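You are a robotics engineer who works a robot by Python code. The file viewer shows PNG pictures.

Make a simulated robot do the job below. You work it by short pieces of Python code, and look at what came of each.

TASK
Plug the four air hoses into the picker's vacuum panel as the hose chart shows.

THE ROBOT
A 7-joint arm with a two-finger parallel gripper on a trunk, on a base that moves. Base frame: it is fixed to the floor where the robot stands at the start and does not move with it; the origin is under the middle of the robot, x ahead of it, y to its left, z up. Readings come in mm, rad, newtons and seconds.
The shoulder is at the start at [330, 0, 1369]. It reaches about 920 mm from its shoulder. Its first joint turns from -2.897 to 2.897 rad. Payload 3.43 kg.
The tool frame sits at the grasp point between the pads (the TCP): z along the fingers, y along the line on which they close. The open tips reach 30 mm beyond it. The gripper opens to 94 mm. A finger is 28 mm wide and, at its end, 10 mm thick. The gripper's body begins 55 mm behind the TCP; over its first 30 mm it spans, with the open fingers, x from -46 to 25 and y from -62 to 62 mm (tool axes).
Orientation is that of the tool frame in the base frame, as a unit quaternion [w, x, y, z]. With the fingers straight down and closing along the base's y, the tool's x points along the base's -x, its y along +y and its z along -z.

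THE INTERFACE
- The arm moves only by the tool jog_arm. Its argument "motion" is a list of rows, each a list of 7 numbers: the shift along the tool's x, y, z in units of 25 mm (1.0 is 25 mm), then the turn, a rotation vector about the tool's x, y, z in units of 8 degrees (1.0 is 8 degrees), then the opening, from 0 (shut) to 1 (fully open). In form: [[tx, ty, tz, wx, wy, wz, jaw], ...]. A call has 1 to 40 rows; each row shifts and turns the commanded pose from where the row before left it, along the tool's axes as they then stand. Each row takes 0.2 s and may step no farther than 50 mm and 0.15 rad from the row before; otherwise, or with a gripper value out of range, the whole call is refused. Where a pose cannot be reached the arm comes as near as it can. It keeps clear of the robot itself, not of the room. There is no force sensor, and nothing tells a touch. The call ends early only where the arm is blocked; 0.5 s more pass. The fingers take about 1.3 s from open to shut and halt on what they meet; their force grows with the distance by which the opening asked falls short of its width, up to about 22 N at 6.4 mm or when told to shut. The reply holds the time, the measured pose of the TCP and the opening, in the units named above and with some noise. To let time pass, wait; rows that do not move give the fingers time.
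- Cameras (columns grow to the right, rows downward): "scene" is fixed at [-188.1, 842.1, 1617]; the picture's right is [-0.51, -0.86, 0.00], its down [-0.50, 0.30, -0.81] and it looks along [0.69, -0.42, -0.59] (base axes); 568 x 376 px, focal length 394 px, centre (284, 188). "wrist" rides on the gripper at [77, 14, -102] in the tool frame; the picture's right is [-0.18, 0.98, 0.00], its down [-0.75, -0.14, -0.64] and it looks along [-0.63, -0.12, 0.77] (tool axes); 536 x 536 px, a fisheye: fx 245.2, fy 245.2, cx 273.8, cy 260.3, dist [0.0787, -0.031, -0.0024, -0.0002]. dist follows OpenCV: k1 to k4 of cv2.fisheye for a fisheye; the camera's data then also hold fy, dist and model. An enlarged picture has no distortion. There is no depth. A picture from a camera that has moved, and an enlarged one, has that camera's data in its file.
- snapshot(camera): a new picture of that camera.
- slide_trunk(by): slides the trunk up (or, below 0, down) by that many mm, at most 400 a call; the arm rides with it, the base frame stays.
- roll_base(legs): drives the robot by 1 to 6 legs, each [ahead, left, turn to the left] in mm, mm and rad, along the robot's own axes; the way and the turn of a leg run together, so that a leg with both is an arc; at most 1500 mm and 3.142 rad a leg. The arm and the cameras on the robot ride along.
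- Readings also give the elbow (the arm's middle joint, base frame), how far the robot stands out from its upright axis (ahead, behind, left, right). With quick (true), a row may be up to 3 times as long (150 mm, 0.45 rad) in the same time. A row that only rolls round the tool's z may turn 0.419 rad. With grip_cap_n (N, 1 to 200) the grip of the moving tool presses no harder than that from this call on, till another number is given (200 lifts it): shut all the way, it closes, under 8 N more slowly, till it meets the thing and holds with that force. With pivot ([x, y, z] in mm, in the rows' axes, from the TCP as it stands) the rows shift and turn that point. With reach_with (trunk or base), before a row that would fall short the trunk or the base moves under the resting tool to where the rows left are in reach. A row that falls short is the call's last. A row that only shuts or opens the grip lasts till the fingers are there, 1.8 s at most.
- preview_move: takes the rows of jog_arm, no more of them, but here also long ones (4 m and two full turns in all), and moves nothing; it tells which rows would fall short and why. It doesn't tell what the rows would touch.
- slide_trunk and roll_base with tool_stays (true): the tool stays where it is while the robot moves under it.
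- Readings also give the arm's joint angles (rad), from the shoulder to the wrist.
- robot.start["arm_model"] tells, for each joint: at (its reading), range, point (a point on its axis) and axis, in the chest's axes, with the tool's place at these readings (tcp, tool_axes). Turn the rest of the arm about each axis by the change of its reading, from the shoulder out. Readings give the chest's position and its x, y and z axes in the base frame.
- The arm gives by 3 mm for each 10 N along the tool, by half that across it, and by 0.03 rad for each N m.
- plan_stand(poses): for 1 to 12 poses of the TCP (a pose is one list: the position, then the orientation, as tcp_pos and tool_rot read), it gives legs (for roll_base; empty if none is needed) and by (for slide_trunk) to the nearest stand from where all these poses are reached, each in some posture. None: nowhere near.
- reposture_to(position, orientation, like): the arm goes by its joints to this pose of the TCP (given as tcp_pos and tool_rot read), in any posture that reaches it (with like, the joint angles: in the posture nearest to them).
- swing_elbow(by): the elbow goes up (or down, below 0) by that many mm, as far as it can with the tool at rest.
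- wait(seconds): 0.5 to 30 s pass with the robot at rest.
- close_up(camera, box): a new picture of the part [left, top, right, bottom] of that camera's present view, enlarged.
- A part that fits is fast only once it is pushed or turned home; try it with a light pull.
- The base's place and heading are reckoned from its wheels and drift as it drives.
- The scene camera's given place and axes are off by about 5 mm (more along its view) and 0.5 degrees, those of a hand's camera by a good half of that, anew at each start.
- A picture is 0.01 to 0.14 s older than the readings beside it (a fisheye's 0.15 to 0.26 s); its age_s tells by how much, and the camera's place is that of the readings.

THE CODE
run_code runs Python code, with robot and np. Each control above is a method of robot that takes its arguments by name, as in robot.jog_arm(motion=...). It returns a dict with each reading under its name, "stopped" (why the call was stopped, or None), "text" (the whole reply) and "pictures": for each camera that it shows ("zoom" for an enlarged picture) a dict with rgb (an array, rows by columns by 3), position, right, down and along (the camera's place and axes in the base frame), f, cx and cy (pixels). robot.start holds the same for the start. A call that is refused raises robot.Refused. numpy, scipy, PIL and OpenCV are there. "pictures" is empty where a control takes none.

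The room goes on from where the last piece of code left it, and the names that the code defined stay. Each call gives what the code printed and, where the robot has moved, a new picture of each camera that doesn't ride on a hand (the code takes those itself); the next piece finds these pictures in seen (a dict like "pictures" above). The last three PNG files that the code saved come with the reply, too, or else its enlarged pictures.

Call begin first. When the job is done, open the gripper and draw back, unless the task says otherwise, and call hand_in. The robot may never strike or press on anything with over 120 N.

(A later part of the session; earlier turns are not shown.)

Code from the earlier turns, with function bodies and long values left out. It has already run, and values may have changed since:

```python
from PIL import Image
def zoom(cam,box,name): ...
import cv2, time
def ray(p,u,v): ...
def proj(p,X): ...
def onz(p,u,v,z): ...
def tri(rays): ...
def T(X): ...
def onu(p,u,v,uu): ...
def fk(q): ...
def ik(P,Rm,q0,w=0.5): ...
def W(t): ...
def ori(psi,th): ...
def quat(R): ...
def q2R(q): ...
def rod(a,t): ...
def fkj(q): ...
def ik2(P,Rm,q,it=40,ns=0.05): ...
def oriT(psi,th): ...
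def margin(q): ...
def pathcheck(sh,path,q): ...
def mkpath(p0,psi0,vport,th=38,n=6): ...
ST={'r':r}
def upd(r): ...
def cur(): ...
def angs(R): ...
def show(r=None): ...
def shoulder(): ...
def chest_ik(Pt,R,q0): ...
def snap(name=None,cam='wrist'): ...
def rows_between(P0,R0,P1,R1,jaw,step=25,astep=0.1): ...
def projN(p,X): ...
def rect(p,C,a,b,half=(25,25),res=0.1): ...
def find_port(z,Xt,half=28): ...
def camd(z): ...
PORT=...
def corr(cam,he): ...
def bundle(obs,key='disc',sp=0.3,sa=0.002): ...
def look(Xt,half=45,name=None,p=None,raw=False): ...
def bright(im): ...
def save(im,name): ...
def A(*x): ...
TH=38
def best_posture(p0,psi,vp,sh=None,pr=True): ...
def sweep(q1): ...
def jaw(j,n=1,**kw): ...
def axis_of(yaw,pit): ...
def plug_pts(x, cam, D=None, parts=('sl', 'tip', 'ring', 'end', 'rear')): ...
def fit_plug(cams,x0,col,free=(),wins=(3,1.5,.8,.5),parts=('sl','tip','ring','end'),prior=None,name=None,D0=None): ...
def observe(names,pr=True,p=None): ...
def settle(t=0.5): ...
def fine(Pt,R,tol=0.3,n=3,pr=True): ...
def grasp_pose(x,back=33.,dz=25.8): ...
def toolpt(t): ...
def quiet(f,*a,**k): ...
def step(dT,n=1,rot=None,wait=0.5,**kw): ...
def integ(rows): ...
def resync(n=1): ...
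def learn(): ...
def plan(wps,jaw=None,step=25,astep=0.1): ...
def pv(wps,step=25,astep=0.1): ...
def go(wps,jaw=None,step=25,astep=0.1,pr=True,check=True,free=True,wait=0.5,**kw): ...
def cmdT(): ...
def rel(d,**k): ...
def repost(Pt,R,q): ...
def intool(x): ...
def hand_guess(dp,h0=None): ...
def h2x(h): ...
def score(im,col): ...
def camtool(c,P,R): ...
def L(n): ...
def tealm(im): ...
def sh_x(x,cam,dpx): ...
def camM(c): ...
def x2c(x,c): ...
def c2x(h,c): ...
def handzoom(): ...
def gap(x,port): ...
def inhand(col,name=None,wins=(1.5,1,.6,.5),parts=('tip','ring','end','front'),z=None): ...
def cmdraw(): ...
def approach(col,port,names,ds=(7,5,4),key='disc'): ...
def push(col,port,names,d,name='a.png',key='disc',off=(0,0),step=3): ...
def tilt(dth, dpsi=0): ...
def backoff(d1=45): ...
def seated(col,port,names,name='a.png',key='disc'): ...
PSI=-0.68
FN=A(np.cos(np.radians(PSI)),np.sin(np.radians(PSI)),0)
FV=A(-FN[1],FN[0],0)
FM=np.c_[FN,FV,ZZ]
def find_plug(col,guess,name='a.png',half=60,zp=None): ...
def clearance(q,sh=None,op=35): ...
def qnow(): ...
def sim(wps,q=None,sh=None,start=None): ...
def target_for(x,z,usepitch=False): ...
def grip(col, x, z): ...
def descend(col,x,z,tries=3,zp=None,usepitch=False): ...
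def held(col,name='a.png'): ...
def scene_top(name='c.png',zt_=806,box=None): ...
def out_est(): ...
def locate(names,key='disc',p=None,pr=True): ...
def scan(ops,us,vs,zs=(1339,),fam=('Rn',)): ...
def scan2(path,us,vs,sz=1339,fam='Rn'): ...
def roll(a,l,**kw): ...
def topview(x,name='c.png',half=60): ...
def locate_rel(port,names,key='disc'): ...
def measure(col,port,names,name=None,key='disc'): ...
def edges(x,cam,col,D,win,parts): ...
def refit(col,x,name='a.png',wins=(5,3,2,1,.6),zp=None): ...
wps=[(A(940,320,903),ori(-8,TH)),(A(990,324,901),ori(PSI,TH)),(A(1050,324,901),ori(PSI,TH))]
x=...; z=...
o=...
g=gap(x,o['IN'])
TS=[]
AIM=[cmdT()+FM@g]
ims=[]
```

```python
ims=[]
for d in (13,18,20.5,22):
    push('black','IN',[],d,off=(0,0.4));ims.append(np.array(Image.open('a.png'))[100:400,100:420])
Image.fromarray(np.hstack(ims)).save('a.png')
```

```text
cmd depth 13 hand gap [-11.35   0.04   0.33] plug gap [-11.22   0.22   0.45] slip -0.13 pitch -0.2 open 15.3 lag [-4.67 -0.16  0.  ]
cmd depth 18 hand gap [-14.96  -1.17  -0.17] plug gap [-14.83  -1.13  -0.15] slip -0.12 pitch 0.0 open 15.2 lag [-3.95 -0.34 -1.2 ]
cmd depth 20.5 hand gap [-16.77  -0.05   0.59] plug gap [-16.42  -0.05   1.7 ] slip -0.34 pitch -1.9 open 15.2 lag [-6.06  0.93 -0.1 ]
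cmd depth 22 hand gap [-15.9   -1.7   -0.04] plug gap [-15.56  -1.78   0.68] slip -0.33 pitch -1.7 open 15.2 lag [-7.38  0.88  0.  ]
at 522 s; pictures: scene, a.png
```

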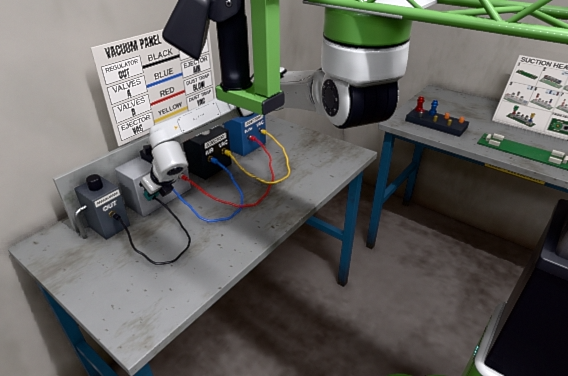

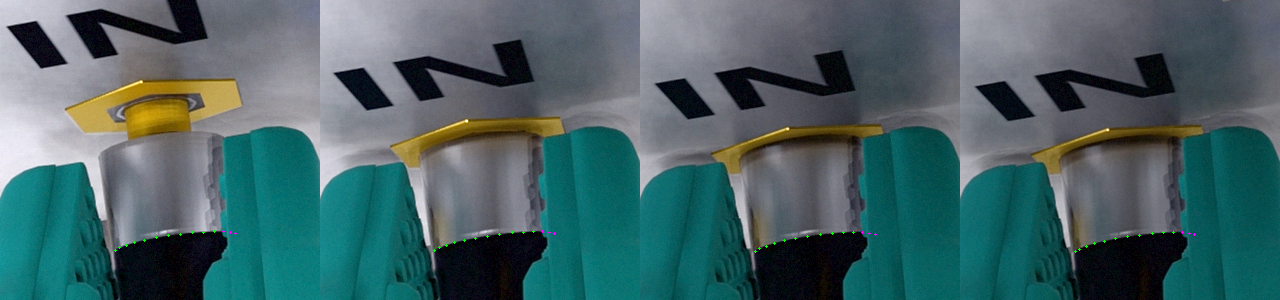

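```python
ims=[]
for d in (12.6,20.5,15.4):
    push('black','IN',[],d,off=(0,0.4));ims.append(np.array(Image.open('a.png'))[100:400,100:420])
Image.fromarray(np.hstack(ims)).save('b.png')
jaw(0.36);settle();backoff()
z=look(A(*PORT['IN'])+T(ST['t'])-A(12,0,0),40,'a.png')
rel(A(0,0,25));scene_top();
```

```text
cmd depth 12.6 hand gap [-16.14  -1.03   0.15] plug gap [-15.8   -0.91   1.05] slip -0.34 pitch -0.8 open 15.2 lag [ 1.47  0.45 -0.6 ]
cmd depth 20.5 hand gap [-16.79   0.25  -1.2 ] plug gap [-16.44   0.15  -0.36] slip -0.34 pitch -1.6 open 15.2 lag [-5.88  0.86  0.  ]
cmd depth 15.4 hand gap [-16.53  -0.6   -0.06] plug gap [-16.29  -0.53   0.18] slip -0.23 pitch -0.2 open 15.2 lag [-1.04  0.69 -0.2 ]
t 528.8 tcp [1018.7  324.   933.7] ang [-0.48 38.97  0.21] open 34.0 q [ 0.62  1.33 -1.88  1.58 -2.52  1.02  1.35] elb [ 746.88   59.24 1244.2 ] stop None
   lag [-0.25 -0.97 -0.77]
t 529.9 tcp [1018.8  324.5  959.4] ang [-0.48 38.97  0.21] open 34.0 q [ 0.62  1.38 -1.86  1.62 -2.48  1.04  1.34] elb [ 752.13   57.03 1260.8 ] stop None
   lag [-0.15 -0.47 -0.07]
at 530 s; pictures: scene, b.png, a.png, c.png
```

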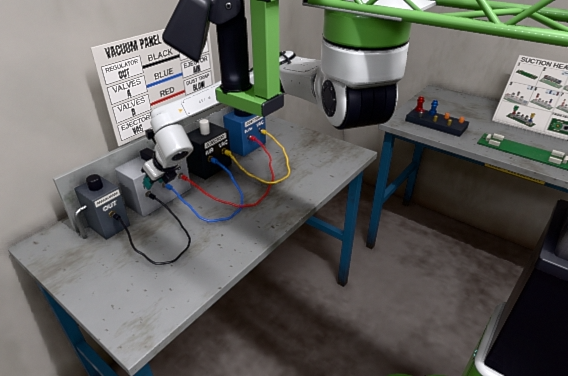

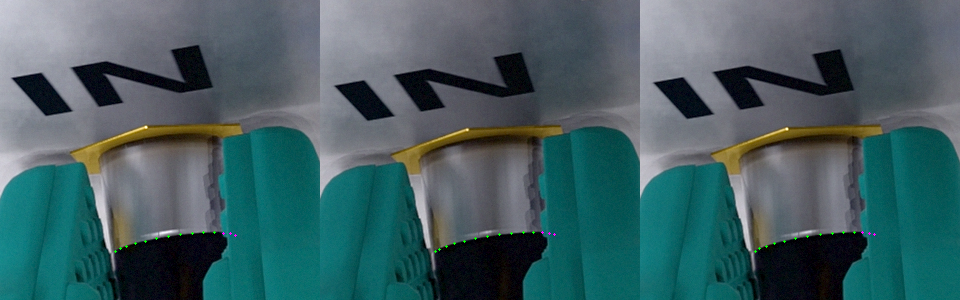

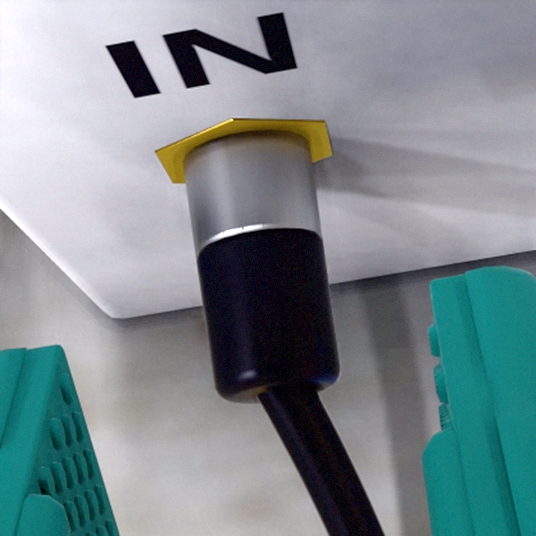

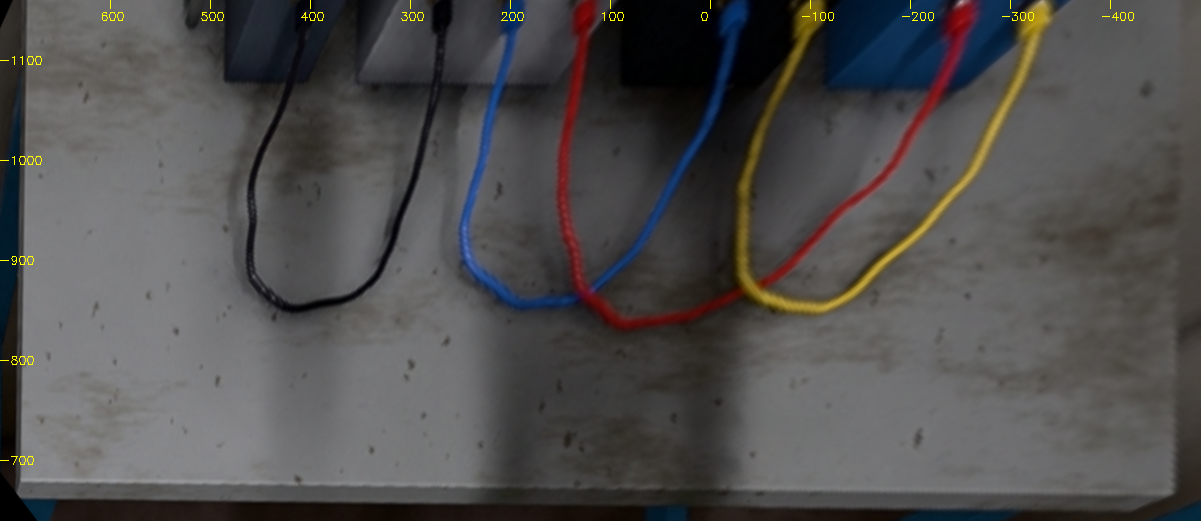

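```python
Rv=ori(PSI,TH);shots={}
def inspect(n):
    P=A(*PORT[n])+T(ST['t'])
    go([(P+A(-57,0,72),Rv)],pr=False,step=20)
    z=look(P-A(12,0,0),32)
    im,X=rect(z,W(P+A(-12,0,8)),-W(FV),-W(FN),(19,24),0.12);im=bright(im).copy();cv2.putText(im,n,(5,20),0,.7,(0,255,0),2);shots[n]=im
for n in('OUT','IN','A','B','AIR'): inspect(n)
rel(A(-80,0,30),pr=False);roll(0,-150)
for n in('EV','BLOW','TV'): inspect(n)
rel(A(-100,0,60))
k=list(shots);Image.fromarray(np.vstack([np.hstack([shots[n] for n in k[:4]]),np.hstack([shots[n] for n in k[4:]])])).save('a.png')
```

```text
t 544.5 tcp [936.91 -90.59 976.5 ] ang [-0.57 38.07  0.26] open 34.0 q [ 1.24  1.55 -2.04  1.78 -2.31  0.62  0.98] elb [ 587.57 -250.54 1323.1 ] stop None
shoulder [ 435.86   89.25 1344.1 ] [67.4, 125.5, 0.377]
t 553.3 tcp [ 911.1  -214.03 1007.8 ] ang [-0.56 37.78 -0.16] open 34.0 q [ 1.41  1.66 -2.15  1.6  -1.73  0.34  0.35] elb [ 523.47 -270.77 1363.6 ] stop None
   lag [-3.33  1.13 -0.55]
at 553 s; pictures: scene, a.png
```

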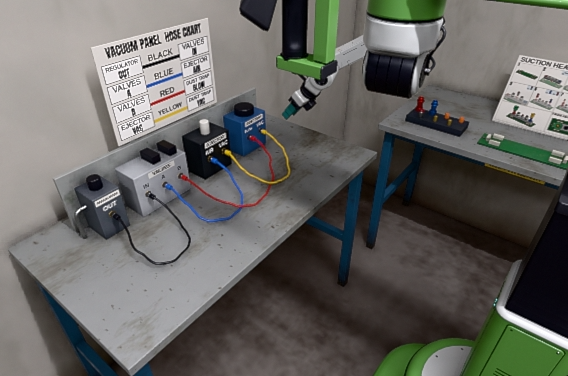

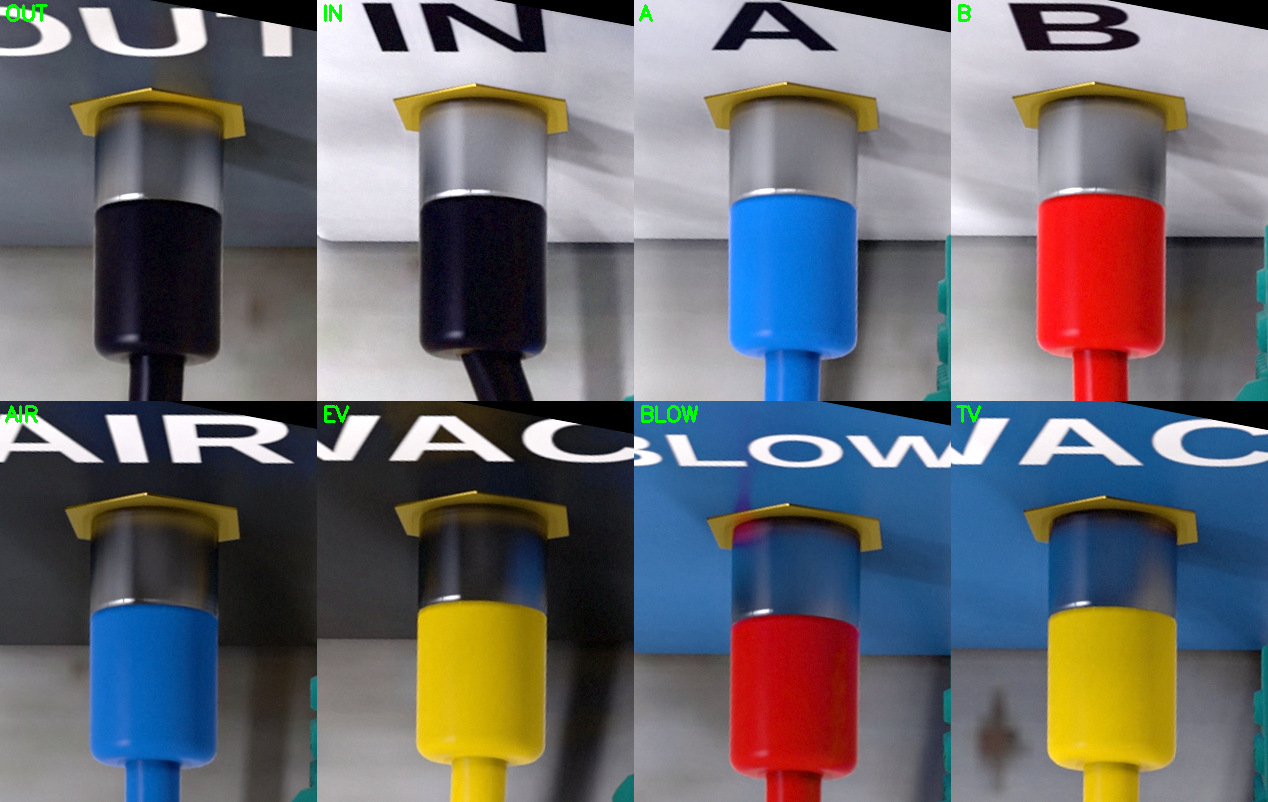

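```python
go([(A(800,-150,1060),ori(0,TH))],jaw=1.0)
roll(-150,0)
settle(8)
zoom('scene',[60,10,310,280],'a.png');show()
```

```text
t 555.4 tcp [ 799.45 -150.93 1060.4 ] ang [-0.04 38.19 -0.15] open 93.7 q [ 1.7   1.75 -1.98  2.13 -2.11  0.55  0.74] elb [ 420.28 -276.98 1392.7 ] stop None
   lag [-0.55 -0.93  0.4 ]
t 557.6 tcp [ 649.09 -153.34 1060.8 ] ang [-0.34 38.02 -0.04] open 93.7 q [ 1.7   1.75 -1.98  2.13 -2.11  0.56  0.74] elb [ 268.36 -277.36 1391.5 ] stop None
shoulder [ 286.45   90.02 1341.7 ] [-76.2, 72.8, 0.368]
t 565.6 tcp [ 649.09 -153.34 1060.8 ] ang [-0.34 38.02 -0.04] open 93.7 q [ 1.7   1.75 -1.98  2.13 -2.11  0.56  0.74] elb [ 268.36 -277.36 1391.5 ] stop None
at 566 s; pictures: scene, a.png
```

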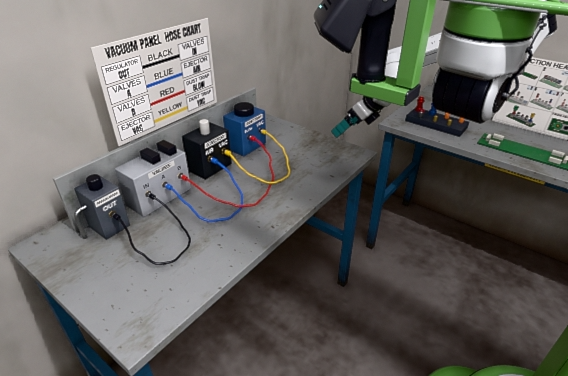

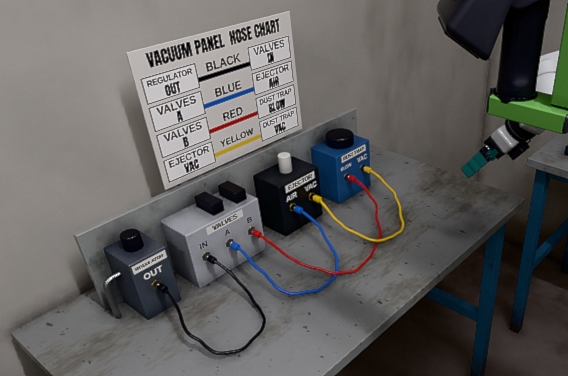

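Request:
hand_in()

```text
Handed in.
```

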